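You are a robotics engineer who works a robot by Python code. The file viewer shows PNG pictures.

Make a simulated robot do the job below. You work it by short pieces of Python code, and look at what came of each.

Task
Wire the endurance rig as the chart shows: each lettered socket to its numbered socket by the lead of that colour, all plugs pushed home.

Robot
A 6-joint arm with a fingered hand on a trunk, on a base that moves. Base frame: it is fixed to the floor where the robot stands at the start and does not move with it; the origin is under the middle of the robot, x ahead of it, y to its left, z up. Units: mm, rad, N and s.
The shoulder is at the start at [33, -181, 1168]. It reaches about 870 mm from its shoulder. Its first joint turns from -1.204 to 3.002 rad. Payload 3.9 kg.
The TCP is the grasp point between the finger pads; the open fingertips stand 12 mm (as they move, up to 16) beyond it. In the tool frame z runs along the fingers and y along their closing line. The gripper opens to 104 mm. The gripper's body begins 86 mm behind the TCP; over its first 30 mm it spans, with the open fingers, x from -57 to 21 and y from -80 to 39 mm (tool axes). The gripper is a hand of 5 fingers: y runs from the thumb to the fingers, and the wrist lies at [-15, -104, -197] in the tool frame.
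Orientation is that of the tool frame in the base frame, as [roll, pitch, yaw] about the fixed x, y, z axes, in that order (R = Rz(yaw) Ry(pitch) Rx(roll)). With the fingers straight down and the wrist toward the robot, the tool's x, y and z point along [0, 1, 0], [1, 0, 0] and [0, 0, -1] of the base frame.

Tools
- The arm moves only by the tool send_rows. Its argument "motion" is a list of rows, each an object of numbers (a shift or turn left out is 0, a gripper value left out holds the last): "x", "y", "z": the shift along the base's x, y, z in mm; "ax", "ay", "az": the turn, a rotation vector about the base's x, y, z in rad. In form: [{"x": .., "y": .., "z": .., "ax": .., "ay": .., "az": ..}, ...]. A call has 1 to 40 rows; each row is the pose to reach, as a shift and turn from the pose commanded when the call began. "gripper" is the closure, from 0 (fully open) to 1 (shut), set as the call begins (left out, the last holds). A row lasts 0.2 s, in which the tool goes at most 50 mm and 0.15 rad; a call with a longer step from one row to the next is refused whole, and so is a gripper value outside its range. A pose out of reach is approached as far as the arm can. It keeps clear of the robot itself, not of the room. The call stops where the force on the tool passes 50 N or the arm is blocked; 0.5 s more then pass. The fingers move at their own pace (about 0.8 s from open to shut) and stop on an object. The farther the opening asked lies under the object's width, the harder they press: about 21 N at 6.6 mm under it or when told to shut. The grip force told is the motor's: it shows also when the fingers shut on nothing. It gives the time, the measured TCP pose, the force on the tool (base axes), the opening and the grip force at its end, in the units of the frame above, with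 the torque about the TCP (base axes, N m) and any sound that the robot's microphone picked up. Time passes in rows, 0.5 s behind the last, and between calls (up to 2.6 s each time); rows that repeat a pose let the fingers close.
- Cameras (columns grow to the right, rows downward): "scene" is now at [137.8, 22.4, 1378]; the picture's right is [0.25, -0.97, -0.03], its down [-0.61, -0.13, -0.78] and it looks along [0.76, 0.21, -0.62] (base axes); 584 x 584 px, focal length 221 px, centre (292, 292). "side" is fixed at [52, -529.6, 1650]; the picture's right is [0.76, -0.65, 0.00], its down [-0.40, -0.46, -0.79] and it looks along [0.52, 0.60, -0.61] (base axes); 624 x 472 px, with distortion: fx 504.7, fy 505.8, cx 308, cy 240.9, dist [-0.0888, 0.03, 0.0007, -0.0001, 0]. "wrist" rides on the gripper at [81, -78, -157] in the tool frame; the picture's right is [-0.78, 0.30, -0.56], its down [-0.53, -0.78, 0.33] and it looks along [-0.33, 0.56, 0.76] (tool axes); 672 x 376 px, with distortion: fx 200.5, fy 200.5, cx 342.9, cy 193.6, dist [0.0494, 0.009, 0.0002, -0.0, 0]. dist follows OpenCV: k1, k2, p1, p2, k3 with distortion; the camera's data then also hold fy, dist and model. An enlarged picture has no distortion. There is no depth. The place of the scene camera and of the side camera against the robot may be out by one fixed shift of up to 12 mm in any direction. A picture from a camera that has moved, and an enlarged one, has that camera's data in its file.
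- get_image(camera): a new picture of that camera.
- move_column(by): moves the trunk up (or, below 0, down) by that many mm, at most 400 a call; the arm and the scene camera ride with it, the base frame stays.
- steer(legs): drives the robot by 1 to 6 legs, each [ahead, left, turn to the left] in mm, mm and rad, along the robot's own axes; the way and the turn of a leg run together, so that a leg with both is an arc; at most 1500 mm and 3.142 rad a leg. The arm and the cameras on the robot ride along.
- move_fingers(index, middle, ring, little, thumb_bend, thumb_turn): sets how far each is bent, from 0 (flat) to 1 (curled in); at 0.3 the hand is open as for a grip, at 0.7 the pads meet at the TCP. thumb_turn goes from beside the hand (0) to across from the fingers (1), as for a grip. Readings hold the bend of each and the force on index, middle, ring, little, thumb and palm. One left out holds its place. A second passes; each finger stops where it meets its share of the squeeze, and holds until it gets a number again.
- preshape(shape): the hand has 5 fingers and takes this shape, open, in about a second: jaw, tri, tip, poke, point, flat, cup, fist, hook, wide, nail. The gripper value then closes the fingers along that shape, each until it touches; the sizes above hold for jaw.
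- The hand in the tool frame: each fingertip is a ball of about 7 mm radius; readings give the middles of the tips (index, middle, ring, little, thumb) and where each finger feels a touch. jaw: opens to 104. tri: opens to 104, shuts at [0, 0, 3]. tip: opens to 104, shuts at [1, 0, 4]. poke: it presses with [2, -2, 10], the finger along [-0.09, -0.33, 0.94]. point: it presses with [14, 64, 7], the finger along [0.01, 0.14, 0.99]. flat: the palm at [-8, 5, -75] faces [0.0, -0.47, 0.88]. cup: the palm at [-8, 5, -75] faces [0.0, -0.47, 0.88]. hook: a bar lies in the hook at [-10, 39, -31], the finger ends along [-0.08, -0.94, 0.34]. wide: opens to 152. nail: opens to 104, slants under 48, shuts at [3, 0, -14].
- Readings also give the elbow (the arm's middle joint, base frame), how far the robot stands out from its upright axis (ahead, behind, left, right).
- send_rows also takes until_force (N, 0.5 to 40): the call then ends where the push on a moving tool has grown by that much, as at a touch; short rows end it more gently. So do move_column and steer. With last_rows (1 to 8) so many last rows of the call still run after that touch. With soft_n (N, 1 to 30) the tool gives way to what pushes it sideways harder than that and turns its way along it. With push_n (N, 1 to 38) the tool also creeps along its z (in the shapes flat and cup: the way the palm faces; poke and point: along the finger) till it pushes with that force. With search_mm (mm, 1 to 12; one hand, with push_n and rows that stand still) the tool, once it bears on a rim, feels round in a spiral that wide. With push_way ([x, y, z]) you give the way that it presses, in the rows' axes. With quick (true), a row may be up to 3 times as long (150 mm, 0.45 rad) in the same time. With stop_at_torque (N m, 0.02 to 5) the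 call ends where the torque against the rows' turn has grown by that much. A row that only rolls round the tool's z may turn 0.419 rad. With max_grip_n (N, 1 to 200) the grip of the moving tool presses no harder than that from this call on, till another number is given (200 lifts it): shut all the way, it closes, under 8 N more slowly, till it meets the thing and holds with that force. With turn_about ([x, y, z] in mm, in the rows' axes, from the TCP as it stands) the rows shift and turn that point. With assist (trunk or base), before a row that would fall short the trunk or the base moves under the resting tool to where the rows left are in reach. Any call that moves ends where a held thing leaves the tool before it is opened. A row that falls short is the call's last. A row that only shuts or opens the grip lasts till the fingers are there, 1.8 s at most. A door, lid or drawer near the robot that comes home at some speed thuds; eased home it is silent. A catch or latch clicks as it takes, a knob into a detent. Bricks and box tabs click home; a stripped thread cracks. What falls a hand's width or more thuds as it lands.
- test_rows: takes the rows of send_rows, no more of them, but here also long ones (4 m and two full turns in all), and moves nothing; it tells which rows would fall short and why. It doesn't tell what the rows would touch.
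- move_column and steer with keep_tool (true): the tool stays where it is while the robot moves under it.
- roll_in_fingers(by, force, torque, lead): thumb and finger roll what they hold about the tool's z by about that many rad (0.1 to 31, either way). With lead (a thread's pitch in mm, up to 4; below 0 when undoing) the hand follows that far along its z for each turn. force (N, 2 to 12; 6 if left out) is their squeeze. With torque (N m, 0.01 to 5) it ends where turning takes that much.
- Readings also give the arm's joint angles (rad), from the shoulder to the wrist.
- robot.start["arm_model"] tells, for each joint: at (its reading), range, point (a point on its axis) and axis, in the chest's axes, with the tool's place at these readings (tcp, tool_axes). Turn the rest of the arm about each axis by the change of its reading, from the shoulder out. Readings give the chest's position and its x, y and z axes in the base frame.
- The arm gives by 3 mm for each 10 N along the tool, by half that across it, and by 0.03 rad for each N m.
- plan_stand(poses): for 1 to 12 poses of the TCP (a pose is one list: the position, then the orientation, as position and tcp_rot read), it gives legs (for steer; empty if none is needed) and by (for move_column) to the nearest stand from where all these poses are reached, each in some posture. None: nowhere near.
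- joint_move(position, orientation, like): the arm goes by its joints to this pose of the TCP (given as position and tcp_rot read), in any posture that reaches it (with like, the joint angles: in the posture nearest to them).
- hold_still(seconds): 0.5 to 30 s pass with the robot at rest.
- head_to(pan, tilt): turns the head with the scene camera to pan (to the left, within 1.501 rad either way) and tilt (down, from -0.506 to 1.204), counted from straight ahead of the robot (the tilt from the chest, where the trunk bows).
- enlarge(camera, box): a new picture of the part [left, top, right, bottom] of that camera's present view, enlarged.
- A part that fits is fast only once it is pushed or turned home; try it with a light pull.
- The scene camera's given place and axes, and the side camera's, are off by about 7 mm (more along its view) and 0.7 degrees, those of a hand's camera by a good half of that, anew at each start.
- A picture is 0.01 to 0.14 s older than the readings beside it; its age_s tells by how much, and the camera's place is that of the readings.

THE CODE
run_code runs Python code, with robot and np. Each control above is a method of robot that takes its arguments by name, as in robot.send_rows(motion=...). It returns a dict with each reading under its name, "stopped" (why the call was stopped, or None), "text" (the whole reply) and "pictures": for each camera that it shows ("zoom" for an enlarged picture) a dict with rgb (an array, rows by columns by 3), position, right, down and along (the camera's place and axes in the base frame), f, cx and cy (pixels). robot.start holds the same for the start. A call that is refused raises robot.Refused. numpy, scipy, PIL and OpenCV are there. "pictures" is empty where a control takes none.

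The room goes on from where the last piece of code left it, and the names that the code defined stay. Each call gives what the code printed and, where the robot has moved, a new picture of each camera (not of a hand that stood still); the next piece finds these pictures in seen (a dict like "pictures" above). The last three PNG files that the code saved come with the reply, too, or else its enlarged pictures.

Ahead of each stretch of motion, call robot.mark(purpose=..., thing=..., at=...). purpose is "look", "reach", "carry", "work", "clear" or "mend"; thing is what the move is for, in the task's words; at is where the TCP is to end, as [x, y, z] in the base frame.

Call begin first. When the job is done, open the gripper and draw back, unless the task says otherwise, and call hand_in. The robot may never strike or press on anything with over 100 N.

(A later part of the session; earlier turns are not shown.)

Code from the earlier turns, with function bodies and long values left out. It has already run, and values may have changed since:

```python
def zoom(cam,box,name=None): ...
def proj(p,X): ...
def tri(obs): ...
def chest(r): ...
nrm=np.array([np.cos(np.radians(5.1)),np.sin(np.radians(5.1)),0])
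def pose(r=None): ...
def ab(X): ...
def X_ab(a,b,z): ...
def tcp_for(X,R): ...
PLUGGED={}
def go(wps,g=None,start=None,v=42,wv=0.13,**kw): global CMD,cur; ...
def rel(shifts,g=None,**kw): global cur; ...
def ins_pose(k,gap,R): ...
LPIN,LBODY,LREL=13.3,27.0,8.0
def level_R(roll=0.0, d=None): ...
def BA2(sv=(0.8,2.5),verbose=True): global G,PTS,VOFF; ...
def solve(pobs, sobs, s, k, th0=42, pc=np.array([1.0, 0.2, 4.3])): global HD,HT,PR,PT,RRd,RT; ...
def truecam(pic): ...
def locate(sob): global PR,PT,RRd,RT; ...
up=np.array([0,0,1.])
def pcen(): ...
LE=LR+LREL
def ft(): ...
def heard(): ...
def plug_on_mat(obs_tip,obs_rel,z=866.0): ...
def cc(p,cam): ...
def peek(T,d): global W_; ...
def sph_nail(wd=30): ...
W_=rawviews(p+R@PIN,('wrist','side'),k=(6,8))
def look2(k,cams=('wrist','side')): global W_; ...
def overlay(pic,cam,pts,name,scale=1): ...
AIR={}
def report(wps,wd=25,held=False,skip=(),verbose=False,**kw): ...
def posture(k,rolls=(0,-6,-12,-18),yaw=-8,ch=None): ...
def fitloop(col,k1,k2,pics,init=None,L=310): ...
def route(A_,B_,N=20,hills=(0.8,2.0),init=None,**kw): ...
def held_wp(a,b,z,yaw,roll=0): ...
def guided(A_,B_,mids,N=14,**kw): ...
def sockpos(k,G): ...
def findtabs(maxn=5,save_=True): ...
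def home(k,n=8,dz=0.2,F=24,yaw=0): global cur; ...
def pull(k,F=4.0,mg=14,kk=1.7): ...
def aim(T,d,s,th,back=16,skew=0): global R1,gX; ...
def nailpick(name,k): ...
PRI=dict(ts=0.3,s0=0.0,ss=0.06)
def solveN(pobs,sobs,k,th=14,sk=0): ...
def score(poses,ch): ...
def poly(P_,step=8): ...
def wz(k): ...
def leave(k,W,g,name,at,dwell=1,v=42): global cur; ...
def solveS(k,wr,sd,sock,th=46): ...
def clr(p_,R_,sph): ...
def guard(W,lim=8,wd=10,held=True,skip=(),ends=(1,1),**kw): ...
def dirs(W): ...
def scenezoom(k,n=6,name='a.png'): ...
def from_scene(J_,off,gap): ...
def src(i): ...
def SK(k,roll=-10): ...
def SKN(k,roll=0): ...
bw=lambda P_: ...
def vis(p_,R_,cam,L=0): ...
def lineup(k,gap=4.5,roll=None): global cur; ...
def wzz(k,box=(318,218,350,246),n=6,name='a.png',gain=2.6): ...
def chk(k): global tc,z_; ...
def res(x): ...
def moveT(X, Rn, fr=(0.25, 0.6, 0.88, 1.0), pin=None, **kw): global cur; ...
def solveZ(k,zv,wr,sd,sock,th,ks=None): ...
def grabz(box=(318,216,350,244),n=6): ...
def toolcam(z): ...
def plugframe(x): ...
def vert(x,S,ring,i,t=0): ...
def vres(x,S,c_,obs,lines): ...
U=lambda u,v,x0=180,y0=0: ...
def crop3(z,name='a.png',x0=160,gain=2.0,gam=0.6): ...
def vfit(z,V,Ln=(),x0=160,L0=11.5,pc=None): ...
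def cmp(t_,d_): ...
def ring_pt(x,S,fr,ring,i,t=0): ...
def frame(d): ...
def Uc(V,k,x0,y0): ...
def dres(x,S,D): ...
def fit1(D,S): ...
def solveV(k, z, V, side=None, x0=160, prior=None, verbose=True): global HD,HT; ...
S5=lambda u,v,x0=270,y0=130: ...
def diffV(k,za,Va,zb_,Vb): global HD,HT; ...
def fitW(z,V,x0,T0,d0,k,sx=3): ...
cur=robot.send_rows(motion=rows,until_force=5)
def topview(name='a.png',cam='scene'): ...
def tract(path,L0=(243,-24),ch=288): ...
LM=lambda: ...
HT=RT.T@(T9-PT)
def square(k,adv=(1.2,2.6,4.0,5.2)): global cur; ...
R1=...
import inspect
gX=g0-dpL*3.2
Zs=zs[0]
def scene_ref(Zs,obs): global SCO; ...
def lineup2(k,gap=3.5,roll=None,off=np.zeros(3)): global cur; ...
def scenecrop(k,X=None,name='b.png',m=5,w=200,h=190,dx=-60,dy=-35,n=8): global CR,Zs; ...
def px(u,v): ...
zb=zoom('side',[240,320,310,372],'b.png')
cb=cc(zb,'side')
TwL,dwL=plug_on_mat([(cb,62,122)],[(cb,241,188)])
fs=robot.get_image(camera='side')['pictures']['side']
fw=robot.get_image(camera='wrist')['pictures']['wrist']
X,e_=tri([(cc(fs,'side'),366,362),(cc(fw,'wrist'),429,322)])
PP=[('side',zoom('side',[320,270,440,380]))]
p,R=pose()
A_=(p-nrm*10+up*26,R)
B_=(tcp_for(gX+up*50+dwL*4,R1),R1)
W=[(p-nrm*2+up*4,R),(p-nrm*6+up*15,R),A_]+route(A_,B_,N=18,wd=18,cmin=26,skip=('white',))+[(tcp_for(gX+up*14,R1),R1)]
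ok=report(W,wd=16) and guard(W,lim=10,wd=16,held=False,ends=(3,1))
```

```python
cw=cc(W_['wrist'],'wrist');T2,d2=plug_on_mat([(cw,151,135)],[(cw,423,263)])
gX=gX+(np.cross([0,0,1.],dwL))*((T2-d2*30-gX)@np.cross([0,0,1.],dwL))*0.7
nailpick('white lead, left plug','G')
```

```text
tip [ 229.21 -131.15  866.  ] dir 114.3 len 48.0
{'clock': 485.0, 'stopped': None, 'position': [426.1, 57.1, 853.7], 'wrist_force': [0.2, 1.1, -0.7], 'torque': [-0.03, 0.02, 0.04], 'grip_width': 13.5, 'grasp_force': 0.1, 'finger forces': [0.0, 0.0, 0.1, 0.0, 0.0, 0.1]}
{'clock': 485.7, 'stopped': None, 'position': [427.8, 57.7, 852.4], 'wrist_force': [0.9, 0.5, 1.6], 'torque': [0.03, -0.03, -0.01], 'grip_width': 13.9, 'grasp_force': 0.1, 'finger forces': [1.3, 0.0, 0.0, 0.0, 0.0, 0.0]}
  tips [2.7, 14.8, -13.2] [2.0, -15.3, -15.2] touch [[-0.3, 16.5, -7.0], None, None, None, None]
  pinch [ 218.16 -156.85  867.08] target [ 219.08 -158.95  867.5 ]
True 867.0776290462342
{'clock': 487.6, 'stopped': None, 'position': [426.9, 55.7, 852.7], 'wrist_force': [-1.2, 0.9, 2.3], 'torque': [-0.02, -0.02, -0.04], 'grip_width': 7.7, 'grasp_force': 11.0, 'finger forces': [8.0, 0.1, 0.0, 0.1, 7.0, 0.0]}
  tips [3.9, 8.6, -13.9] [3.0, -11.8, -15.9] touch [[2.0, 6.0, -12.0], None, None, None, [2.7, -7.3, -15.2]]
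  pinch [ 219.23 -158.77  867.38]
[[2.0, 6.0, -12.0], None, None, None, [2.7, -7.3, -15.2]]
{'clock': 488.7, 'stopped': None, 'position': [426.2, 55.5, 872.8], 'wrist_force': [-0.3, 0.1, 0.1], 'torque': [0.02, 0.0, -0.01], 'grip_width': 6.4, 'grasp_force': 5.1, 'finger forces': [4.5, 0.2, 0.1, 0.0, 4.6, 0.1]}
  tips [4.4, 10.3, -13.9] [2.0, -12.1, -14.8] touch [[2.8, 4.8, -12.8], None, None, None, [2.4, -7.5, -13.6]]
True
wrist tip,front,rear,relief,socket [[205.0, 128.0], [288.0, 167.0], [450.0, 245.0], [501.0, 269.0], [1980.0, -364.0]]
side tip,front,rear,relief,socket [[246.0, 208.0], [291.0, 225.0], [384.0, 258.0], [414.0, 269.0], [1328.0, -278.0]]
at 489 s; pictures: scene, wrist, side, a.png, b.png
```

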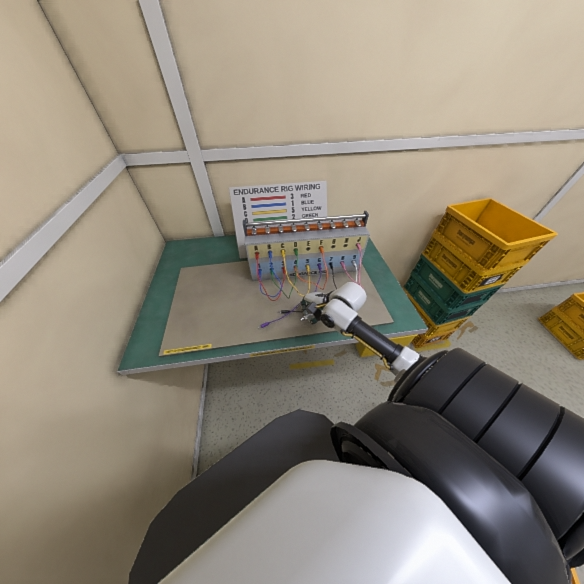

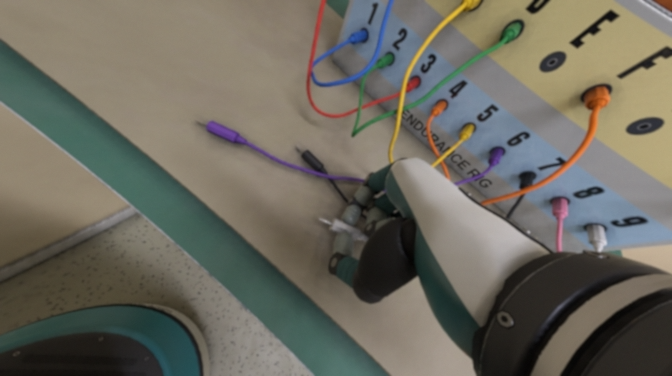

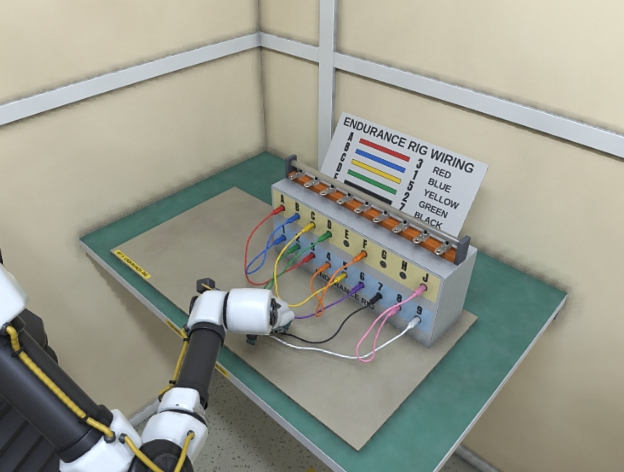

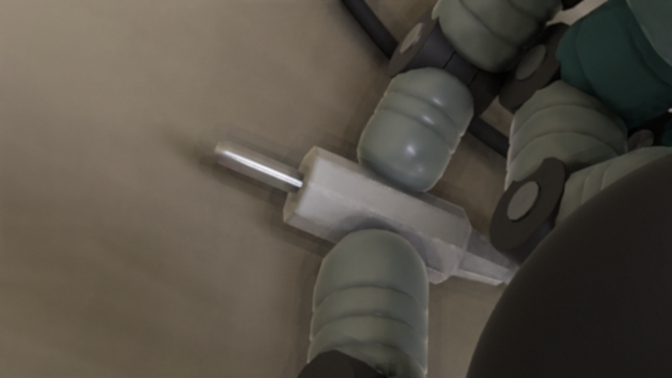

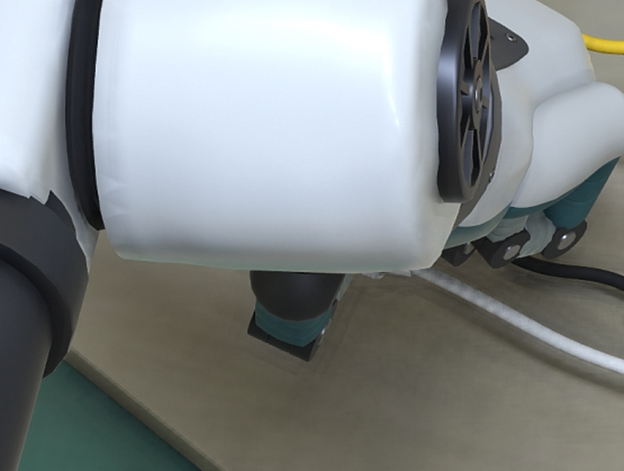

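```python
e=solveN([('wrist',W_['wrist'],0,215,150),('wrist',W_['wrist'],LPIN,299,185),('wrist',W_['wrist'],LE,511,272),('side',W_['side'],LE,410,268)],[],'G',sk=-1.5)
AIR.pop('white',None);posture('G',rolls=(0,5,10),yaw=0)
for r_ in (0,5,8,10,14):
    R3=level_R(np.radians(r_));print(r_,[clr(ins_pose('G',g_,R3),R3,sph_nail(w_)) for g_,w_ in ((-17,10),(-17,16))])
```

```text
HT [29.88 -3.57 -7.1 ] theta 13.8 skew -3.1 pinch from tip 27.9 dpose [-1.85  2.07  0.63 -0.36 -0.26 -0.18  0.    0.  ]
res [-0.8 -0.6 -0.7 -0.5  0.9  0.7  0.8  0.2] [] [ 0.   0.7 -0. ]
tip - socket (a,b,z) [ 232.6   157.44 -116.24] yaw 112.3 pitch -0.1
0 [(-249.13, 0.42, 0.0), (-279.28, 0.32, 0.1), (-283.19, 0.3, 0.2), (-284.63, 0.26, 0.0)] [ 0.83  0.39  0.    0.77 -0.42 -1.59  1.87] {'rig': (5.9, 'tip', 0), 'rail': (27.9, 'tip', 0), 'mat': (137.7, 'itip', 0), 'plugF': (0.9, 'tip', 0)}
5 [(-247.64, 0.4, 0.0), (-271.69, 0.31, 0.1), (-273.92, 0.28, 0.2), (-273.45, 0.24, 0.0)] [ 0.82  0.42  0.    0.81 -0.31 -1.6   1.86] {'rig': (5.9, 'tip', 0), 'rail': (27.9, 'tip', 0), 'mat': (136.5, 'itip', 0), 'plugF': (2.8, 'tip', 0)}
10 [(-243.26, 0.39, 0.0), (-262.24, 0.29, 0.1), (-263.03, 0.26, 0.3), (-260.92, 0.23, 0.0)] [ 0.82  0.45  0.    0.85 -0.21 -1.62  1.85] {'rig': (5.9, 'tip', 0), 'rail': (27.9, 'tip', 0), 'mat': (135.3, 'itip', 0), 'plugF': (5.1, 'tip', 0)}
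0 [{'rig': (2.2, 'tip'), 'rail': (24.2, 'tip'), 'mat': (137.7, 'itip'), 'plugs': (1.4, 'tip'), 'cords': (18.4, 'tip')}, {'rig': (2.1, 'tip'), 'rail': (24.1, 'tip'), 'mat': (137.7, 'itip'), 'plugs': (-1.3, 'tip'), 'cords': (17.1, 'tip')}]
5 [{'rig': (2.2, 'tip'), 'rail': (24.2, 'tip'), 'mat': (136.5, 'itip'), 'plugs': (3.3, 'tip'), 'cords': (19.6, 'tip')}, {'rig': (2.1, 'tip'), 'rail': (24.1, 'tip'), 'mat': (136.2, 'itip'), 'plugs': (1.0, 'tip'), 'cords': (18.4, 'tip')}]
8 [{'rig': (2.2, 'tip'), 'rail': (24.2, 'tip'), 'mat': (135.7, 'itip'), 'plugs': (4.7, 'tip'), 'cords': (20.5, 'tip')}, {'rig': (2.1, 'tip'), 'rail': (24.1, 'tip'), 'mat': (135.3, 'itip'), 'plugs': (2.5, 'tip'), 'cords': (19.3, 'tip')}]
10 [{'rig': (2.2, 'tip'), 'rail': (24.2, 'tip'), 'mat': (135.3, 'itip'), 'plugs': (5.6, 'tip'), 'cords': (21.1, 'tip')}, {'rig': (2.1, 'tip'), 'rail': (24.1, 'tip'), 'mat': (134.7, 'itip'), 'plugs': (3.6, 'tip'), 'cords': (20.0, 'tip')}]
14 [{'rig': (2.2, 'tip'), 'rail': (24.2, 'tip'), 'mat': (134.3, 'itip'), 'plugs': (7.6, 'tip'), 'cords': (22.5, 'tip')}, {'rig': (2.1, 'tip'), 'rail': (24.1, 'tip'), 'mat': (133.6, 'itip'), 'plugs': (5.9, 'tip'), 'cords': (21.4, 'tip')}]
at 489 s; pictures: none, as the robot has not moved
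```

```python
p,R=pose();R3=level_R(np.radians(8));p3=ins_pose('G',11,R3)
A_=(p+up*5,R);B_=(p3-nrm*16+up*1,R3)
mids=[held_wp(212,-188,908,91,1),held_wp(202,-230,935,63,3),held_wp(186,-270,963,36,5),held_wp(155,-294,987,15,7),held_wp(105,-292,1000,6,8)]
W=[A_]+guided(A_,B_,mids,N=18,wd=10,held=True,cmin=16,dmin=45)+[(p3,R3)]
ok=report(W,wd=10,held=True,v=32,wv=0.12) and guard(W,lim=10,v=32,wv=0.12);dirs(W);print(ok)
if ok:
    robot.mark(purpose='carry',thing='white lead, left plug to socket G',at=W[-1][0].tolist())
    go(W,v=32,wv=0.12,g=1.0,max_grip_n=12);ft();print(cur['finger forces'],heard());look2('G',('wrist','side','scene'))
```

```text
rows 19 det 115.86 margin 0.13 err 0.2 dq 0.23 {'rig': (10.0, 'pin', 18), 'rail': (32.0, 'pin', 18), 'mat': (26.5, 'body', 0), 'plugs': (4.9, 'tip', 18), 'cords': (9.2, 'tip', 18)}
 pinch [[220, -161, 895], [218, -168, 898], [215, -176, 902], [213, -184, 907], [210, -194, 912], [207, -203, 918], [204, -214, 925], [201, -224, 932], [198, -235, 939], [194, -246, 946], [190, -256, 954], [184, -267, 962], [177, -277, 970], [166, -286, 980], [146, -292, 990], [117, -294, 999], [86, -293, 1005], [54, -290, 1006], [40, -290, 1005]]
every row is in reach
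clearances [18, 16, 19, 26, 32, 42, 41, 43, 43, 46, 45, 39, 35, 36, 36, 28, 16, 10, 5]
[(117, 0, 0), (110, 0, -1), (103, 0, -1), (96, 0, -2), (89, 0, -2), (82, 0, -2), (75, 0, -3), (68, 0, -3), (61, 0, -3), (54, 0, -4), (46, 0, -4), (40, 0, -5), (33, 0, -5), (26, 0, -5), (21, 1, -6), (16, 1, -7), (12, 1, -7), (8, 0, -8), (5, 0, -8), (5, 0, -8)]
False
at 489 s; pictures: scene, wrist, side
```

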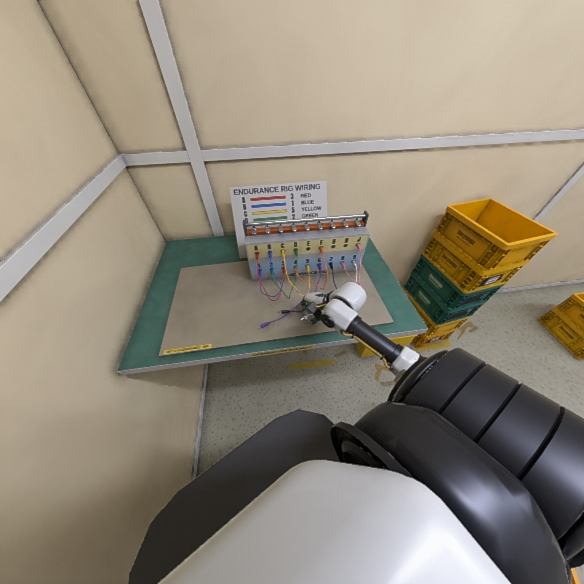

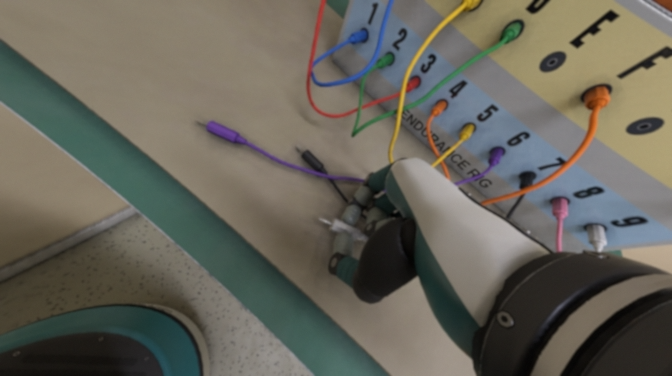

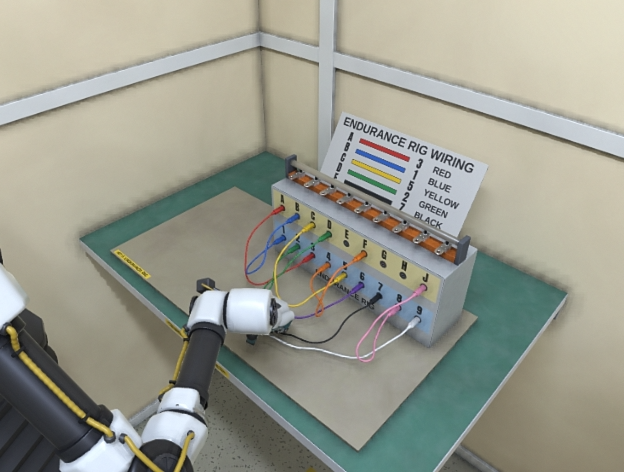

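```python
robot.mark(purpose='carry',thing='white lead, left plug to socket G',at=W[-1][0].tolist())
go(W,v=32,wv=0.12,g=1.0,max_grip_n=12);ft();print(cur['finger forces'],heard());look2('G',('wrist','side','scene'))
```

```text
{'clock': 493.1, 'stopped': None, 'position': [619.0, -57.3, 991.1], 'tcp_rot': [-2.997, -0.228, -0.004], 'wrist_force': [-0.4, 0.2, 0.1], 'grip_width': 6.3, 'grasp_force': 5.9, 'joint angles': [0.668, 0.461, 0.0, 1.112, -0.192, -1.761, 1.864]}
  err [0.67 1.59 0.74] [ 0.07  0.21 -0.02]
  tips [4.3, 9.8, -12.2] [2.1, -11.5, -16.1] touch [[2.3, 5.5, -13.1], None, None, None, [3.5, -7.3, -14.6]]
[5.8, 0.1, 0.0, 0.1, 5.7, 0.0] []
wrist tip,front,rear,relief,socket [[201.0, 137.0], [285.0, 172.0], [450.0, 241.0], [502.0, 262.0], [150.0, 107.0]]
side tip,front,rear,relief,socket [[367.0, 198.0], [333.0, 223.0], [263.0, 275.0], [240.0, 292.0], [392.0, 189.0]]
scene tip,front,rear,relief,socket [[289.0, 261.0], [296.0, 278.0], [311.0, 315.0], [316.0, 328.0], [287.0, 252.0]]
at 493 s; pictures: scene, wrist, side, a.png, b.png, c.png
```

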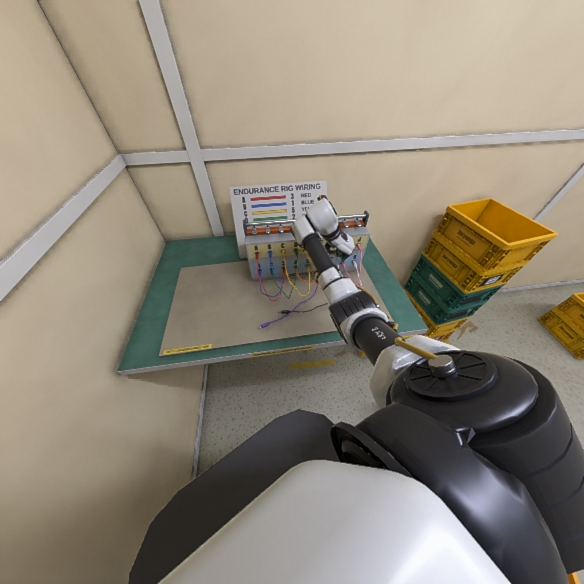

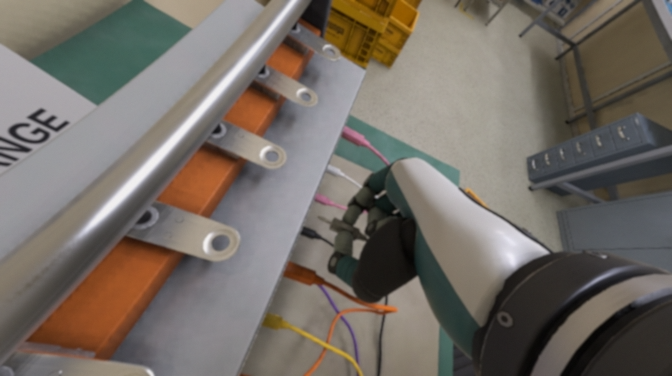

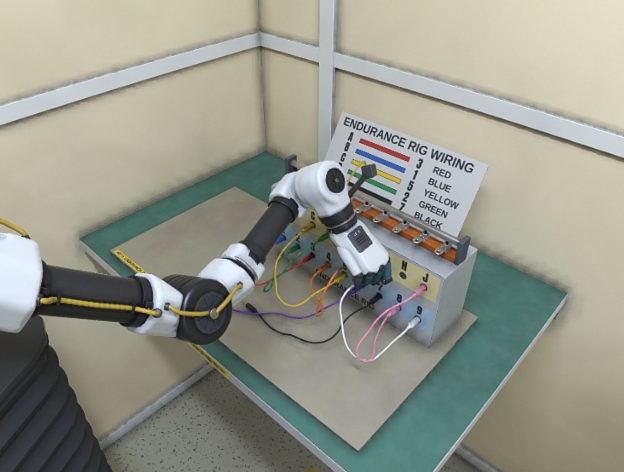

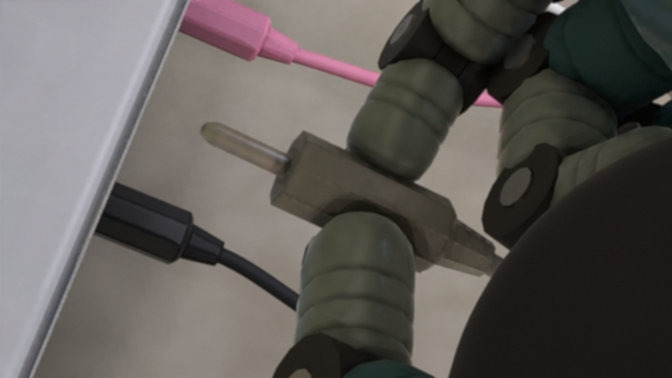

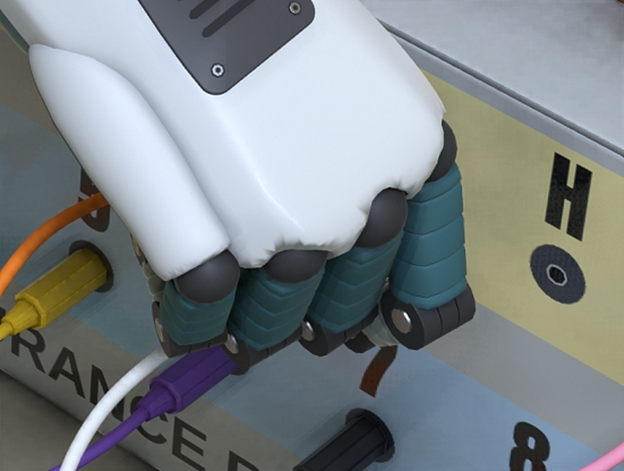

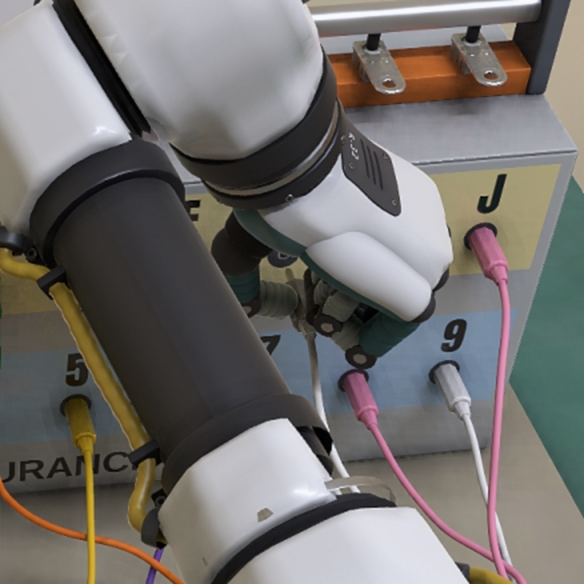

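```python
Wk=W_.copy();TB=findtabs(maxn=4)
e=solveN([('wrist',Wk['wrist'],0,202,128),('wrist',Wk['wrist'],LPIN,287,166),('wrist',Wk['wrist'],LE-1,492,268)],TB,'G',th=14.5,sk=-1)
acc=scenecrop('G',m=5,w=170,h=210,dx=-60,dy=-25)
```

```text
F 11.7 3.2 [-2.  -2.4]; G 7.9 3.2 [-2.2 -2.2]; H 6.3 3.2 [-2.3 -2.2]; J 6.2 3.2 [-2.4 -2.2]; 
HT [30.01 -2.05 -6.8 ] theta 14.0 skew 0.1 pinch from tip 27.9 dpose [-2.82  1.1  -0.03 -0.59 -1.89 -1.33  0.    0.  ]
res [ 0.4 -0.1 -0.6  0.4  0.3 -0.5] [-0.2  0.3  0.1 -0.1  0.2  0.1  0.3  0.1] [ 0.1  0.9 -0.4]
tip - socket (a,b,z) [10.87  1.3   0.91] yaw -3.2 pitch -0.7
socket,tip,front,rear,relief [[306.0, 130.0], [340.0, 259.0], [399.0, 440.0], [508.0, 776.0], [549.0, 902.0]]
at 493 s; pictures: c.png, b.png
```

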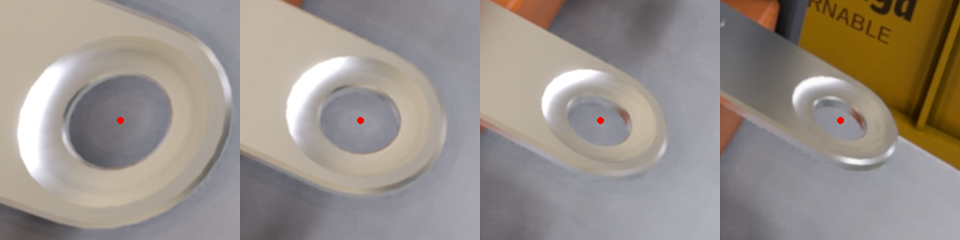

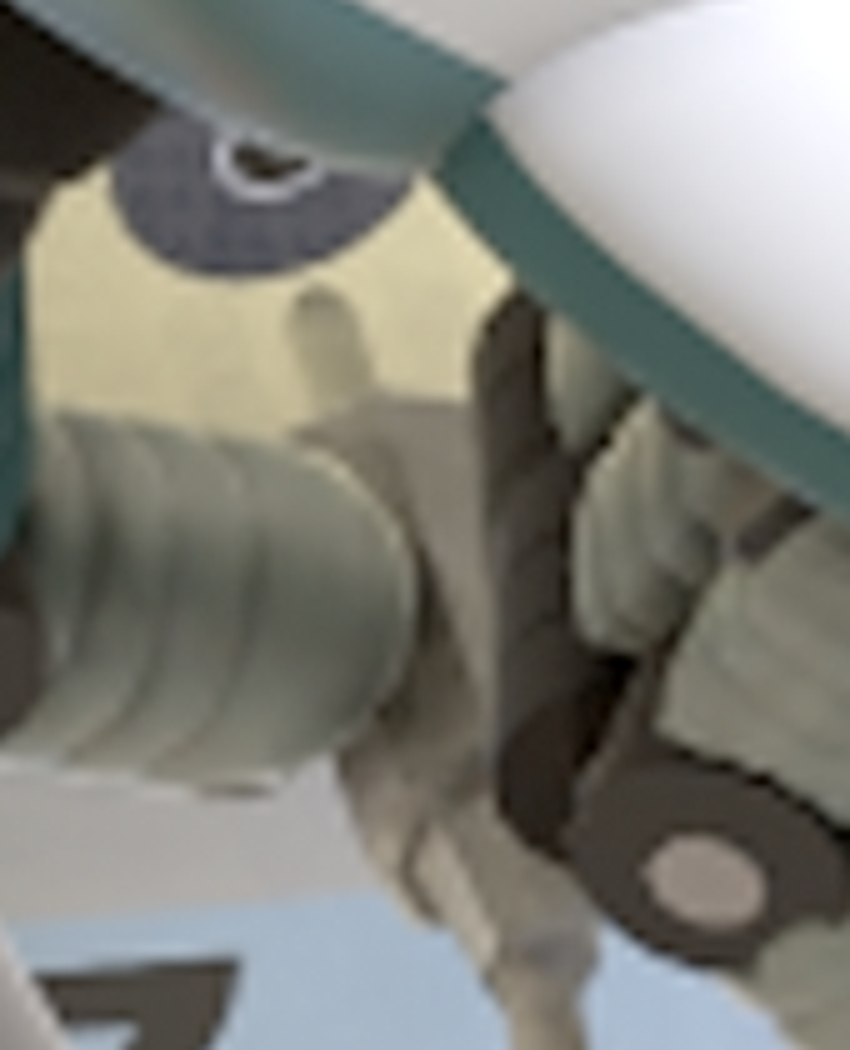

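```python
def fit2(k,wr,scn,hole,ts=0.1,sk=-1.0):
    po=[('wrist',Wk['wrist'],L,u,v) for L,u,v in wr]+[('scene',Zs,L,*px(u,v)) for L,u,v in scn]
    so=TB+[('scene',Zs,k,*px(*hole))]
    PRI.update(ts=ts,s0=np.radians(sk),ss=0.04)
    try: return solve(po,so,1,k,14,pc=pcen())
    finally: PRI.update(ts=0.3,s0=0.0,ss=0.06)
e=fit2('G',[(0,202,128),(13.7,287,166),(47.4,492,268)],[(2,322,325),(47.4,543,960)],(266,150))
c_=truecam(Wk['wrist']);print(proj(c_,[sockpos(k_,G)-nrm*x for k_ in '78' for x in (24.7,33.7)]).round().tolist())
```

```text
HT [29.53 -1.82 -6.39] theta 13.4 skew -0.6 pinch from tip 27.5 dpose [-2.83  0.73 -0.28 -2.38 -1.44 -0.45  0.09  0.  ]
res [ 1.1  0.2  1.   0.9 -1.1 -2.   0.2  0.2 -1.3 -0.7] [-0.9  0.7 -0.1 -0.1  0.3  0.   0.5  0.2  0.9  0.4] [ 0.2  0.5 -1. ]
tip - socket (a,b,z) [11.28  0.84  0.1 ] yaw -2.6 pitch -0.1
[[179.0, 241.0], [219.0, 257.0], [257.0, 41.0], [293.0, 57.0]]
at 493 s; pictures: none, as the robot has not moved
```

```python
lineup2('G',3.0)
TB=findtabs(maxn=3,save_=False);print(locate(TB),ab(PT+RT@HT)-ab(sockpos('G',G)))
look2('G',('wrist',));Wk=W_.copy()
acc=scenecrop('G',m=6,w=150,h=130,dx=-55,dy=-30)
```

```text
turn [ 0.  -0.1  2.6] {'rig': (23.4, 'tip'), 'rail': (45.4, 'tip'), 'mat': (136.8, 'itip'), 'plugs': (4.9, 'tip'), 'cords': (9.6, 'tip')}
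{'clock': 494.6, 'stopped': None, 'position': [627.1, -59.0, 991.4], 'tcp_rot': [-2.996, -0.227, 0.041], 'wrist_force': [-0.3, -0.1, 0.1], 'grip_width': 6.9, 'grasp_force': 5.1, 'joint angles': [0.675, 0.469, 0.0, 1.093, -0.182, -1.724, 1.82]}
  tips [4.1, 10.1, -12.6] [3.4, -12.1, -15.2] touch [[2.7, 5.1, -12.9], None, None, None, [3.1, -5.8, -14.1]]
F 11.4 3.2 [-1.1 -2.2]; G 7.6 3.2 [-1.6 -1.7]; H 5.9 3.2 [-1.8 -1.4]; 
[-2.19  1.09  0.71 -0.88 -1.89 -0.3 ] [ 4.33 -0.11  0.14]
wrist tip,front,rear,relief,socket [[205.0, 129.0], [287.0, 167.0], [448.0, 243.0], [499.0, 267.0], [188.0, 130.0]]
socket,tip,front,rear,relief [[335.0, 188.0], [366.0, 252.0], [455.0, 470.0], [620.0, 873.0], [682.0, 1024.0]]
at 495 s; pictures: scene, wrist, side, a.png, b.png
```

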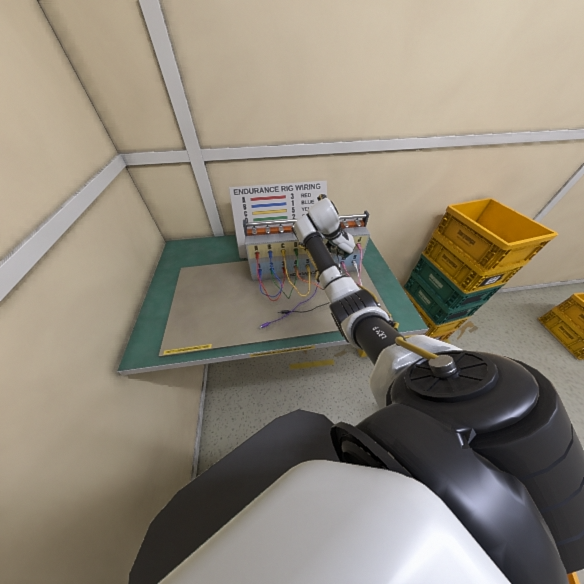

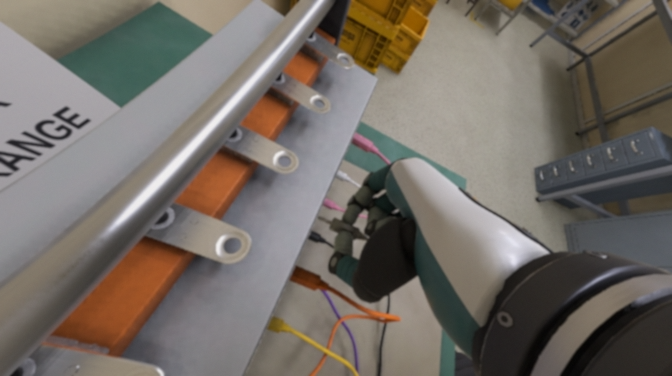

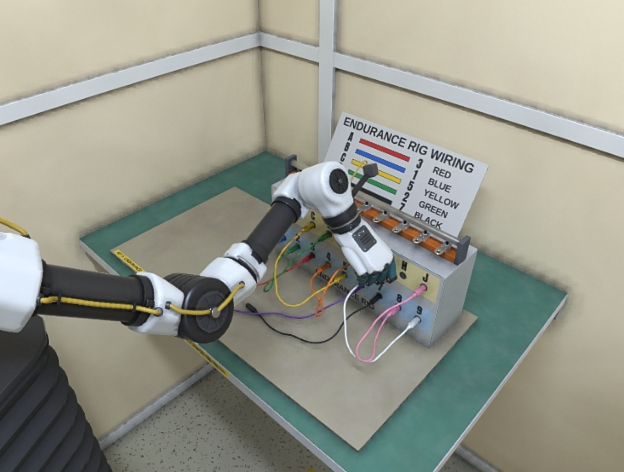

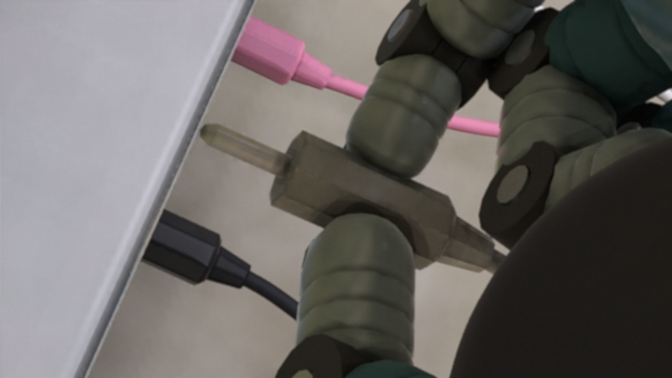

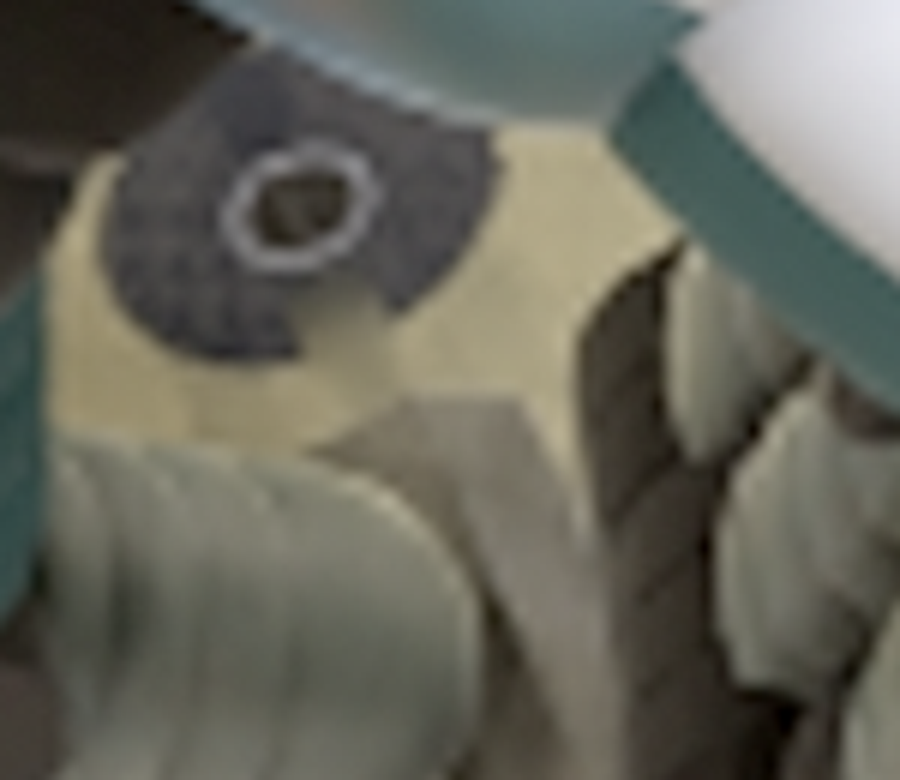

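```python
s=up*0.2
robot.mark(purpose='work',thing='white plug into socket G',at=(pose()[0]+s+nrm*18).tolist())
p0,_=pose()
rel([s+nrm*1.6*i for i in range(1,9)],until_force=4);ft();print(heard(),ab(pose()[0])-ab(p0))
acc=scenecrop('G',m=6,w=150,h=130,dx=-55,dy=-30);look2('G',('wrist',))
```

```text
{'clock': 496.9, 'stopped': "stopped in row 8: the force on the tool changed by as much as was asked; the commanded pose now lies on the row's line, as far along as the tool got", 'position': [636.3, -59.0, 990.0], 'wrist_force': [-0.6, -0.4, -0.2], 'torque': [0.01, -0.03, -0.04], 'grip_width': 5.9, 'grasp_force': 10.2, 'finger forces': [8.2, 0.0, 0.0, 0.0, 8.3, 0.0]}
  tips [2.7, 8.6, -14.1] [2.5, -12.3, -16.0] touch [[3.3, 5.4, -13.2], None, None, None, [3.0, -6.4, -14.3]]
[] [-9.17 -0.78 -1.4 ]
socket,tip,front,rear,relief [[336.0, 188.0], [367.0, 253.0], [455.0, 470.0], [621.0, 873.0], [683.0, 1024.0]]
wrist tip,front,rear,relief,socket [[205.0, 129.0], [287.0, 167.0], [448.0, 243.0], [499.0, 267.0], [253.0, 154.0]]
at 497 s; pictures: scene, wrist, side, b.png, a.png
```

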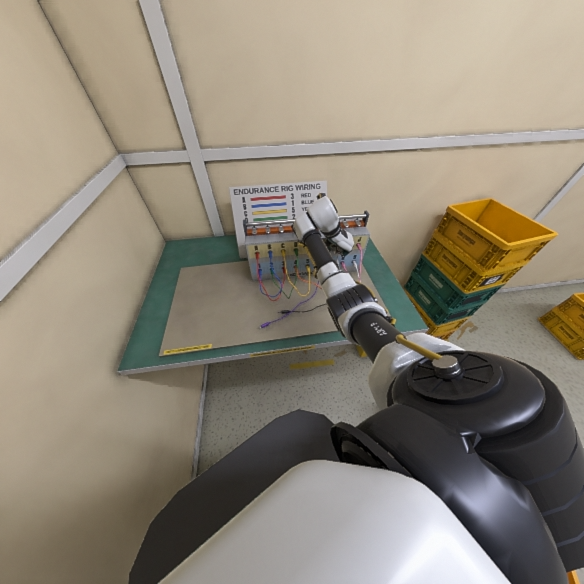

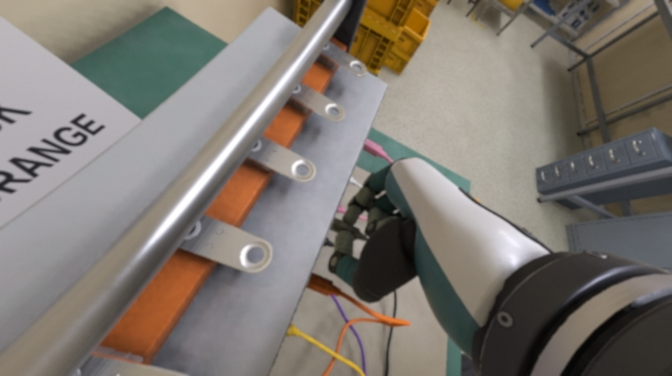

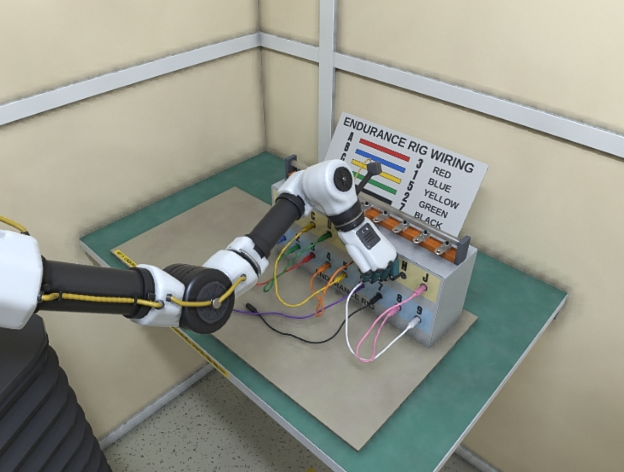

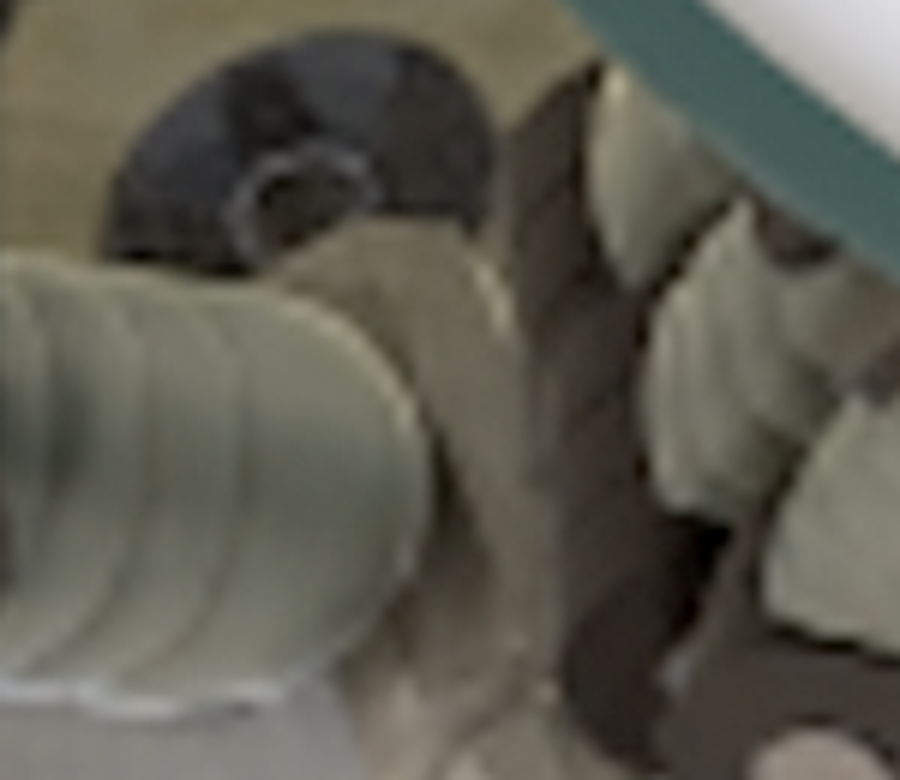

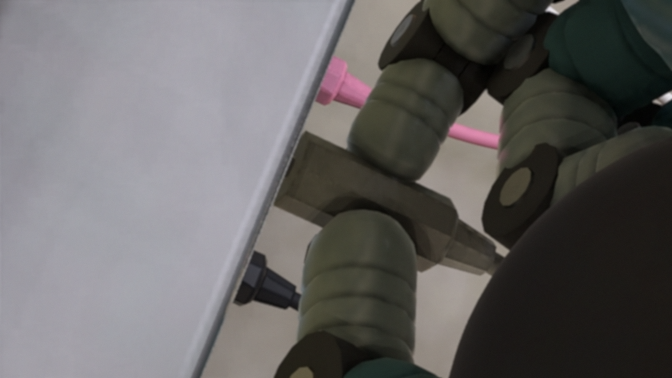

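```python
p0,_=pose()
rel([nrm*2*i-up*0.08*i for i in range(1,12)],until_force=27,g=1.0,max_grip_n=200);ft();hd=heard();print(hd,ab(pose()[0])-ab(p0))
if any('snap' in h_ for h_ in hd):
    p0,_=pose();f=pull('G',F=3.5,kk=1.8);ft();print(ab(pose()[0])-ab(p0));PLUGGED['G']='white'
acc=scenecrop('G',m=4,w=150,h=160,dx=-55,dy=-30,name='c.png')
sd=topview('a.png','side');sc_=topview('b.png','scene')
```

```text
{'clock': 499.4, 'stopped': None, 'position': [650.8, -58.4, 990.3], 'wrist_force': [-22.4, 1.0, 2.9], 'torque': [-0.02, -0.31, -0.07], 'grip_width': 5.4, 'grasp_force': 20.5, 'finger forces': [17.0, 0.0, 0.0, 0.0, 22.3, 0.1]}
  tips [4.3, 7.4, -13.6] [-1.1, -11.4, -17.7] touch [[3.5, 4.5, -11.6], None, None, None, [-2.4, -7.0, -15.4]]
[] [-14.5   -0.62   0.3 ]
socket,tip,front,rear,relief [[222.0, 123.0], [243.0, 166.0], [302.0, 309.0], [411.0, 574.0], [452.0, 673.0]]
at 499 s; pictures: scene, wrist, side, c.png, a.png, b.png
```

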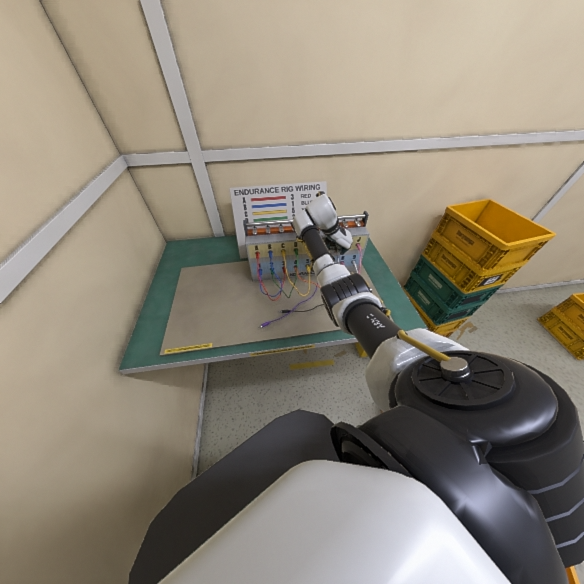

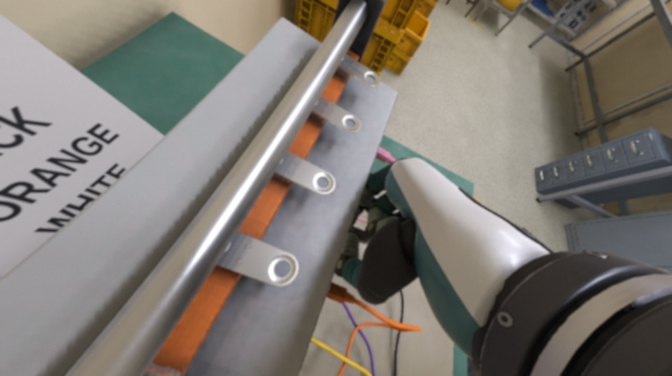

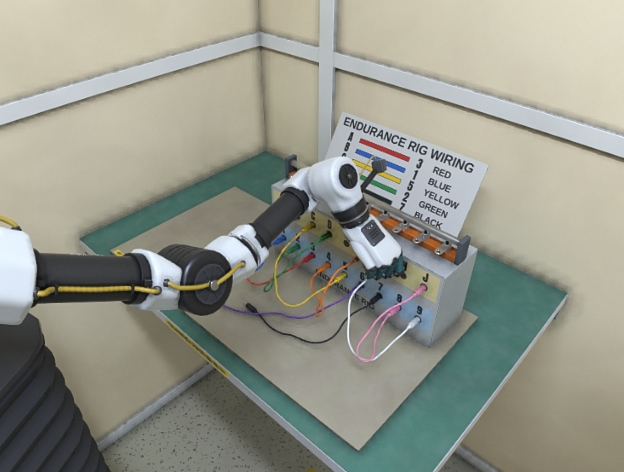

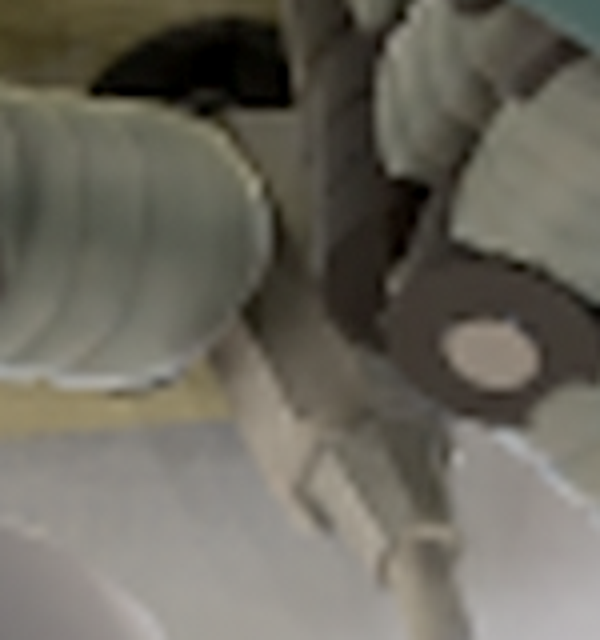

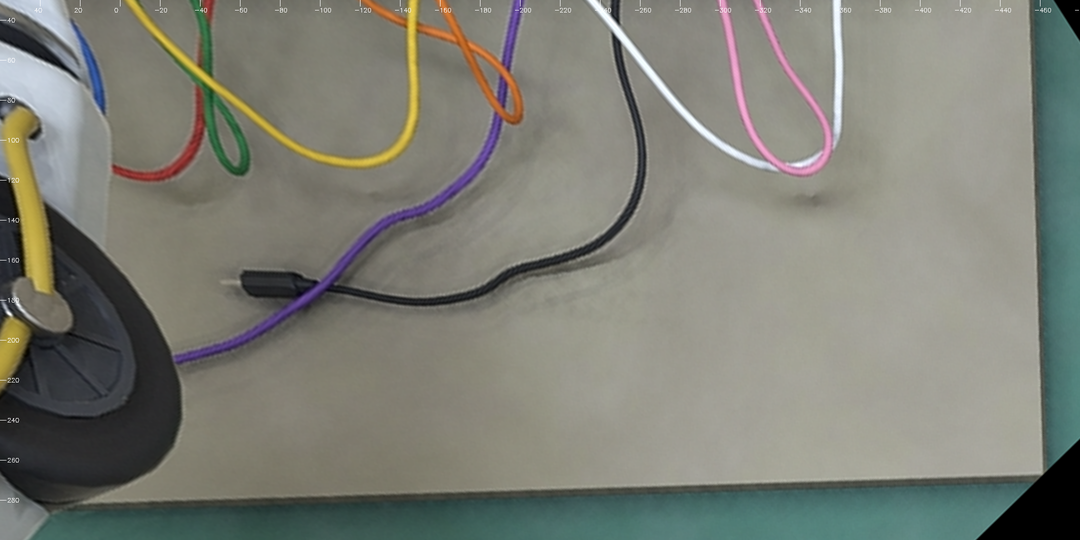

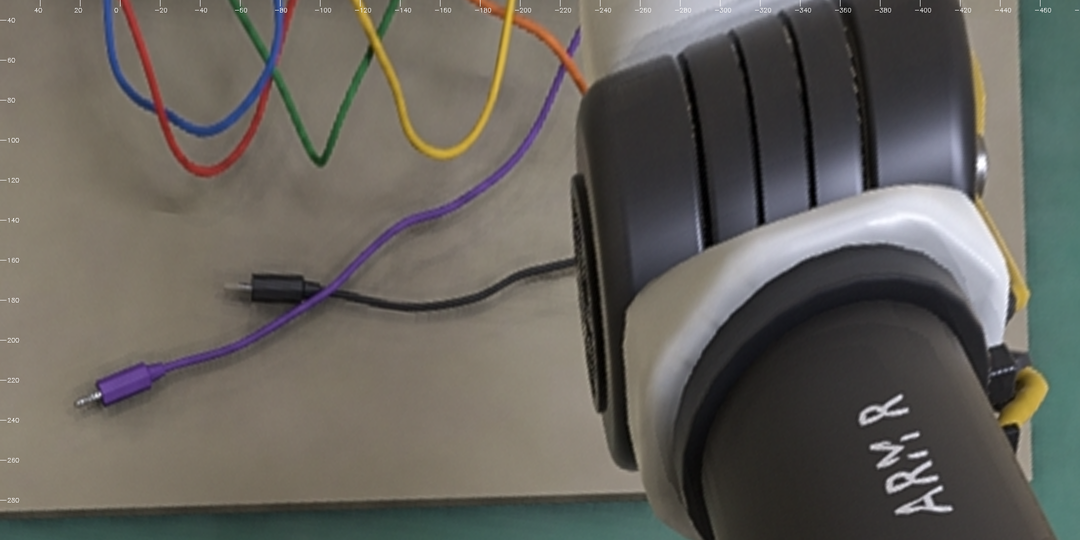

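```python
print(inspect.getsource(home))
look2('G',('wrist','side'));TB=findtabs(maxn=3,save_=False);print(locate(TB),ab(PT+RT@HT)-ab(sockpos('G',G)))
for F_ in np.array(cur['fingertips'])[[0,4]]: print(ab(PT+RT@F_)-ab(sockpos('G',G)))
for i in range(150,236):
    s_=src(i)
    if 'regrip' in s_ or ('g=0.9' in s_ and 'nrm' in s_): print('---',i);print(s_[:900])
```

```text
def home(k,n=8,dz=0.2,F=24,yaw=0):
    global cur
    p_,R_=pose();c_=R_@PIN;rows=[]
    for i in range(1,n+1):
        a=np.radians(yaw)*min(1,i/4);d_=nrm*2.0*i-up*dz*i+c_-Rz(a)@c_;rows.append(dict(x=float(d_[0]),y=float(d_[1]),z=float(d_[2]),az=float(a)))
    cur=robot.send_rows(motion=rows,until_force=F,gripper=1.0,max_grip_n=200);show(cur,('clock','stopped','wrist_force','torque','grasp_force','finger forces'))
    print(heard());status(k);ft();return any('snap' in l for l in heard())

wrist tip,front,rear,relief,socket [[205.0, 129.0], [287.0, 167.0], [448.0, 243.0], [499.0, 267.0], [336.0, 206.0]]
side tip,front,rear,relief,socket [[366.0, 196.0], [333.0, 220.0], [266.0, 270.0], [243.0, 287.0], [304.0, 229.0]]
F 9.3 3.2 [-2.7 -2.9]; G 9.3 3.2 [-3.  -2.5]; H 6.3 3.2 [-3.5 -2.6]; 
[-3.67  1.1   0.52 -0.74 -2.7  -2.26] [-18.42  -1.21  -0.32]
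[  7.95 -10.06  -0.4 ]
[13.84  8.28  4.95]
at 499 s; pictures: a.png, b.png
```

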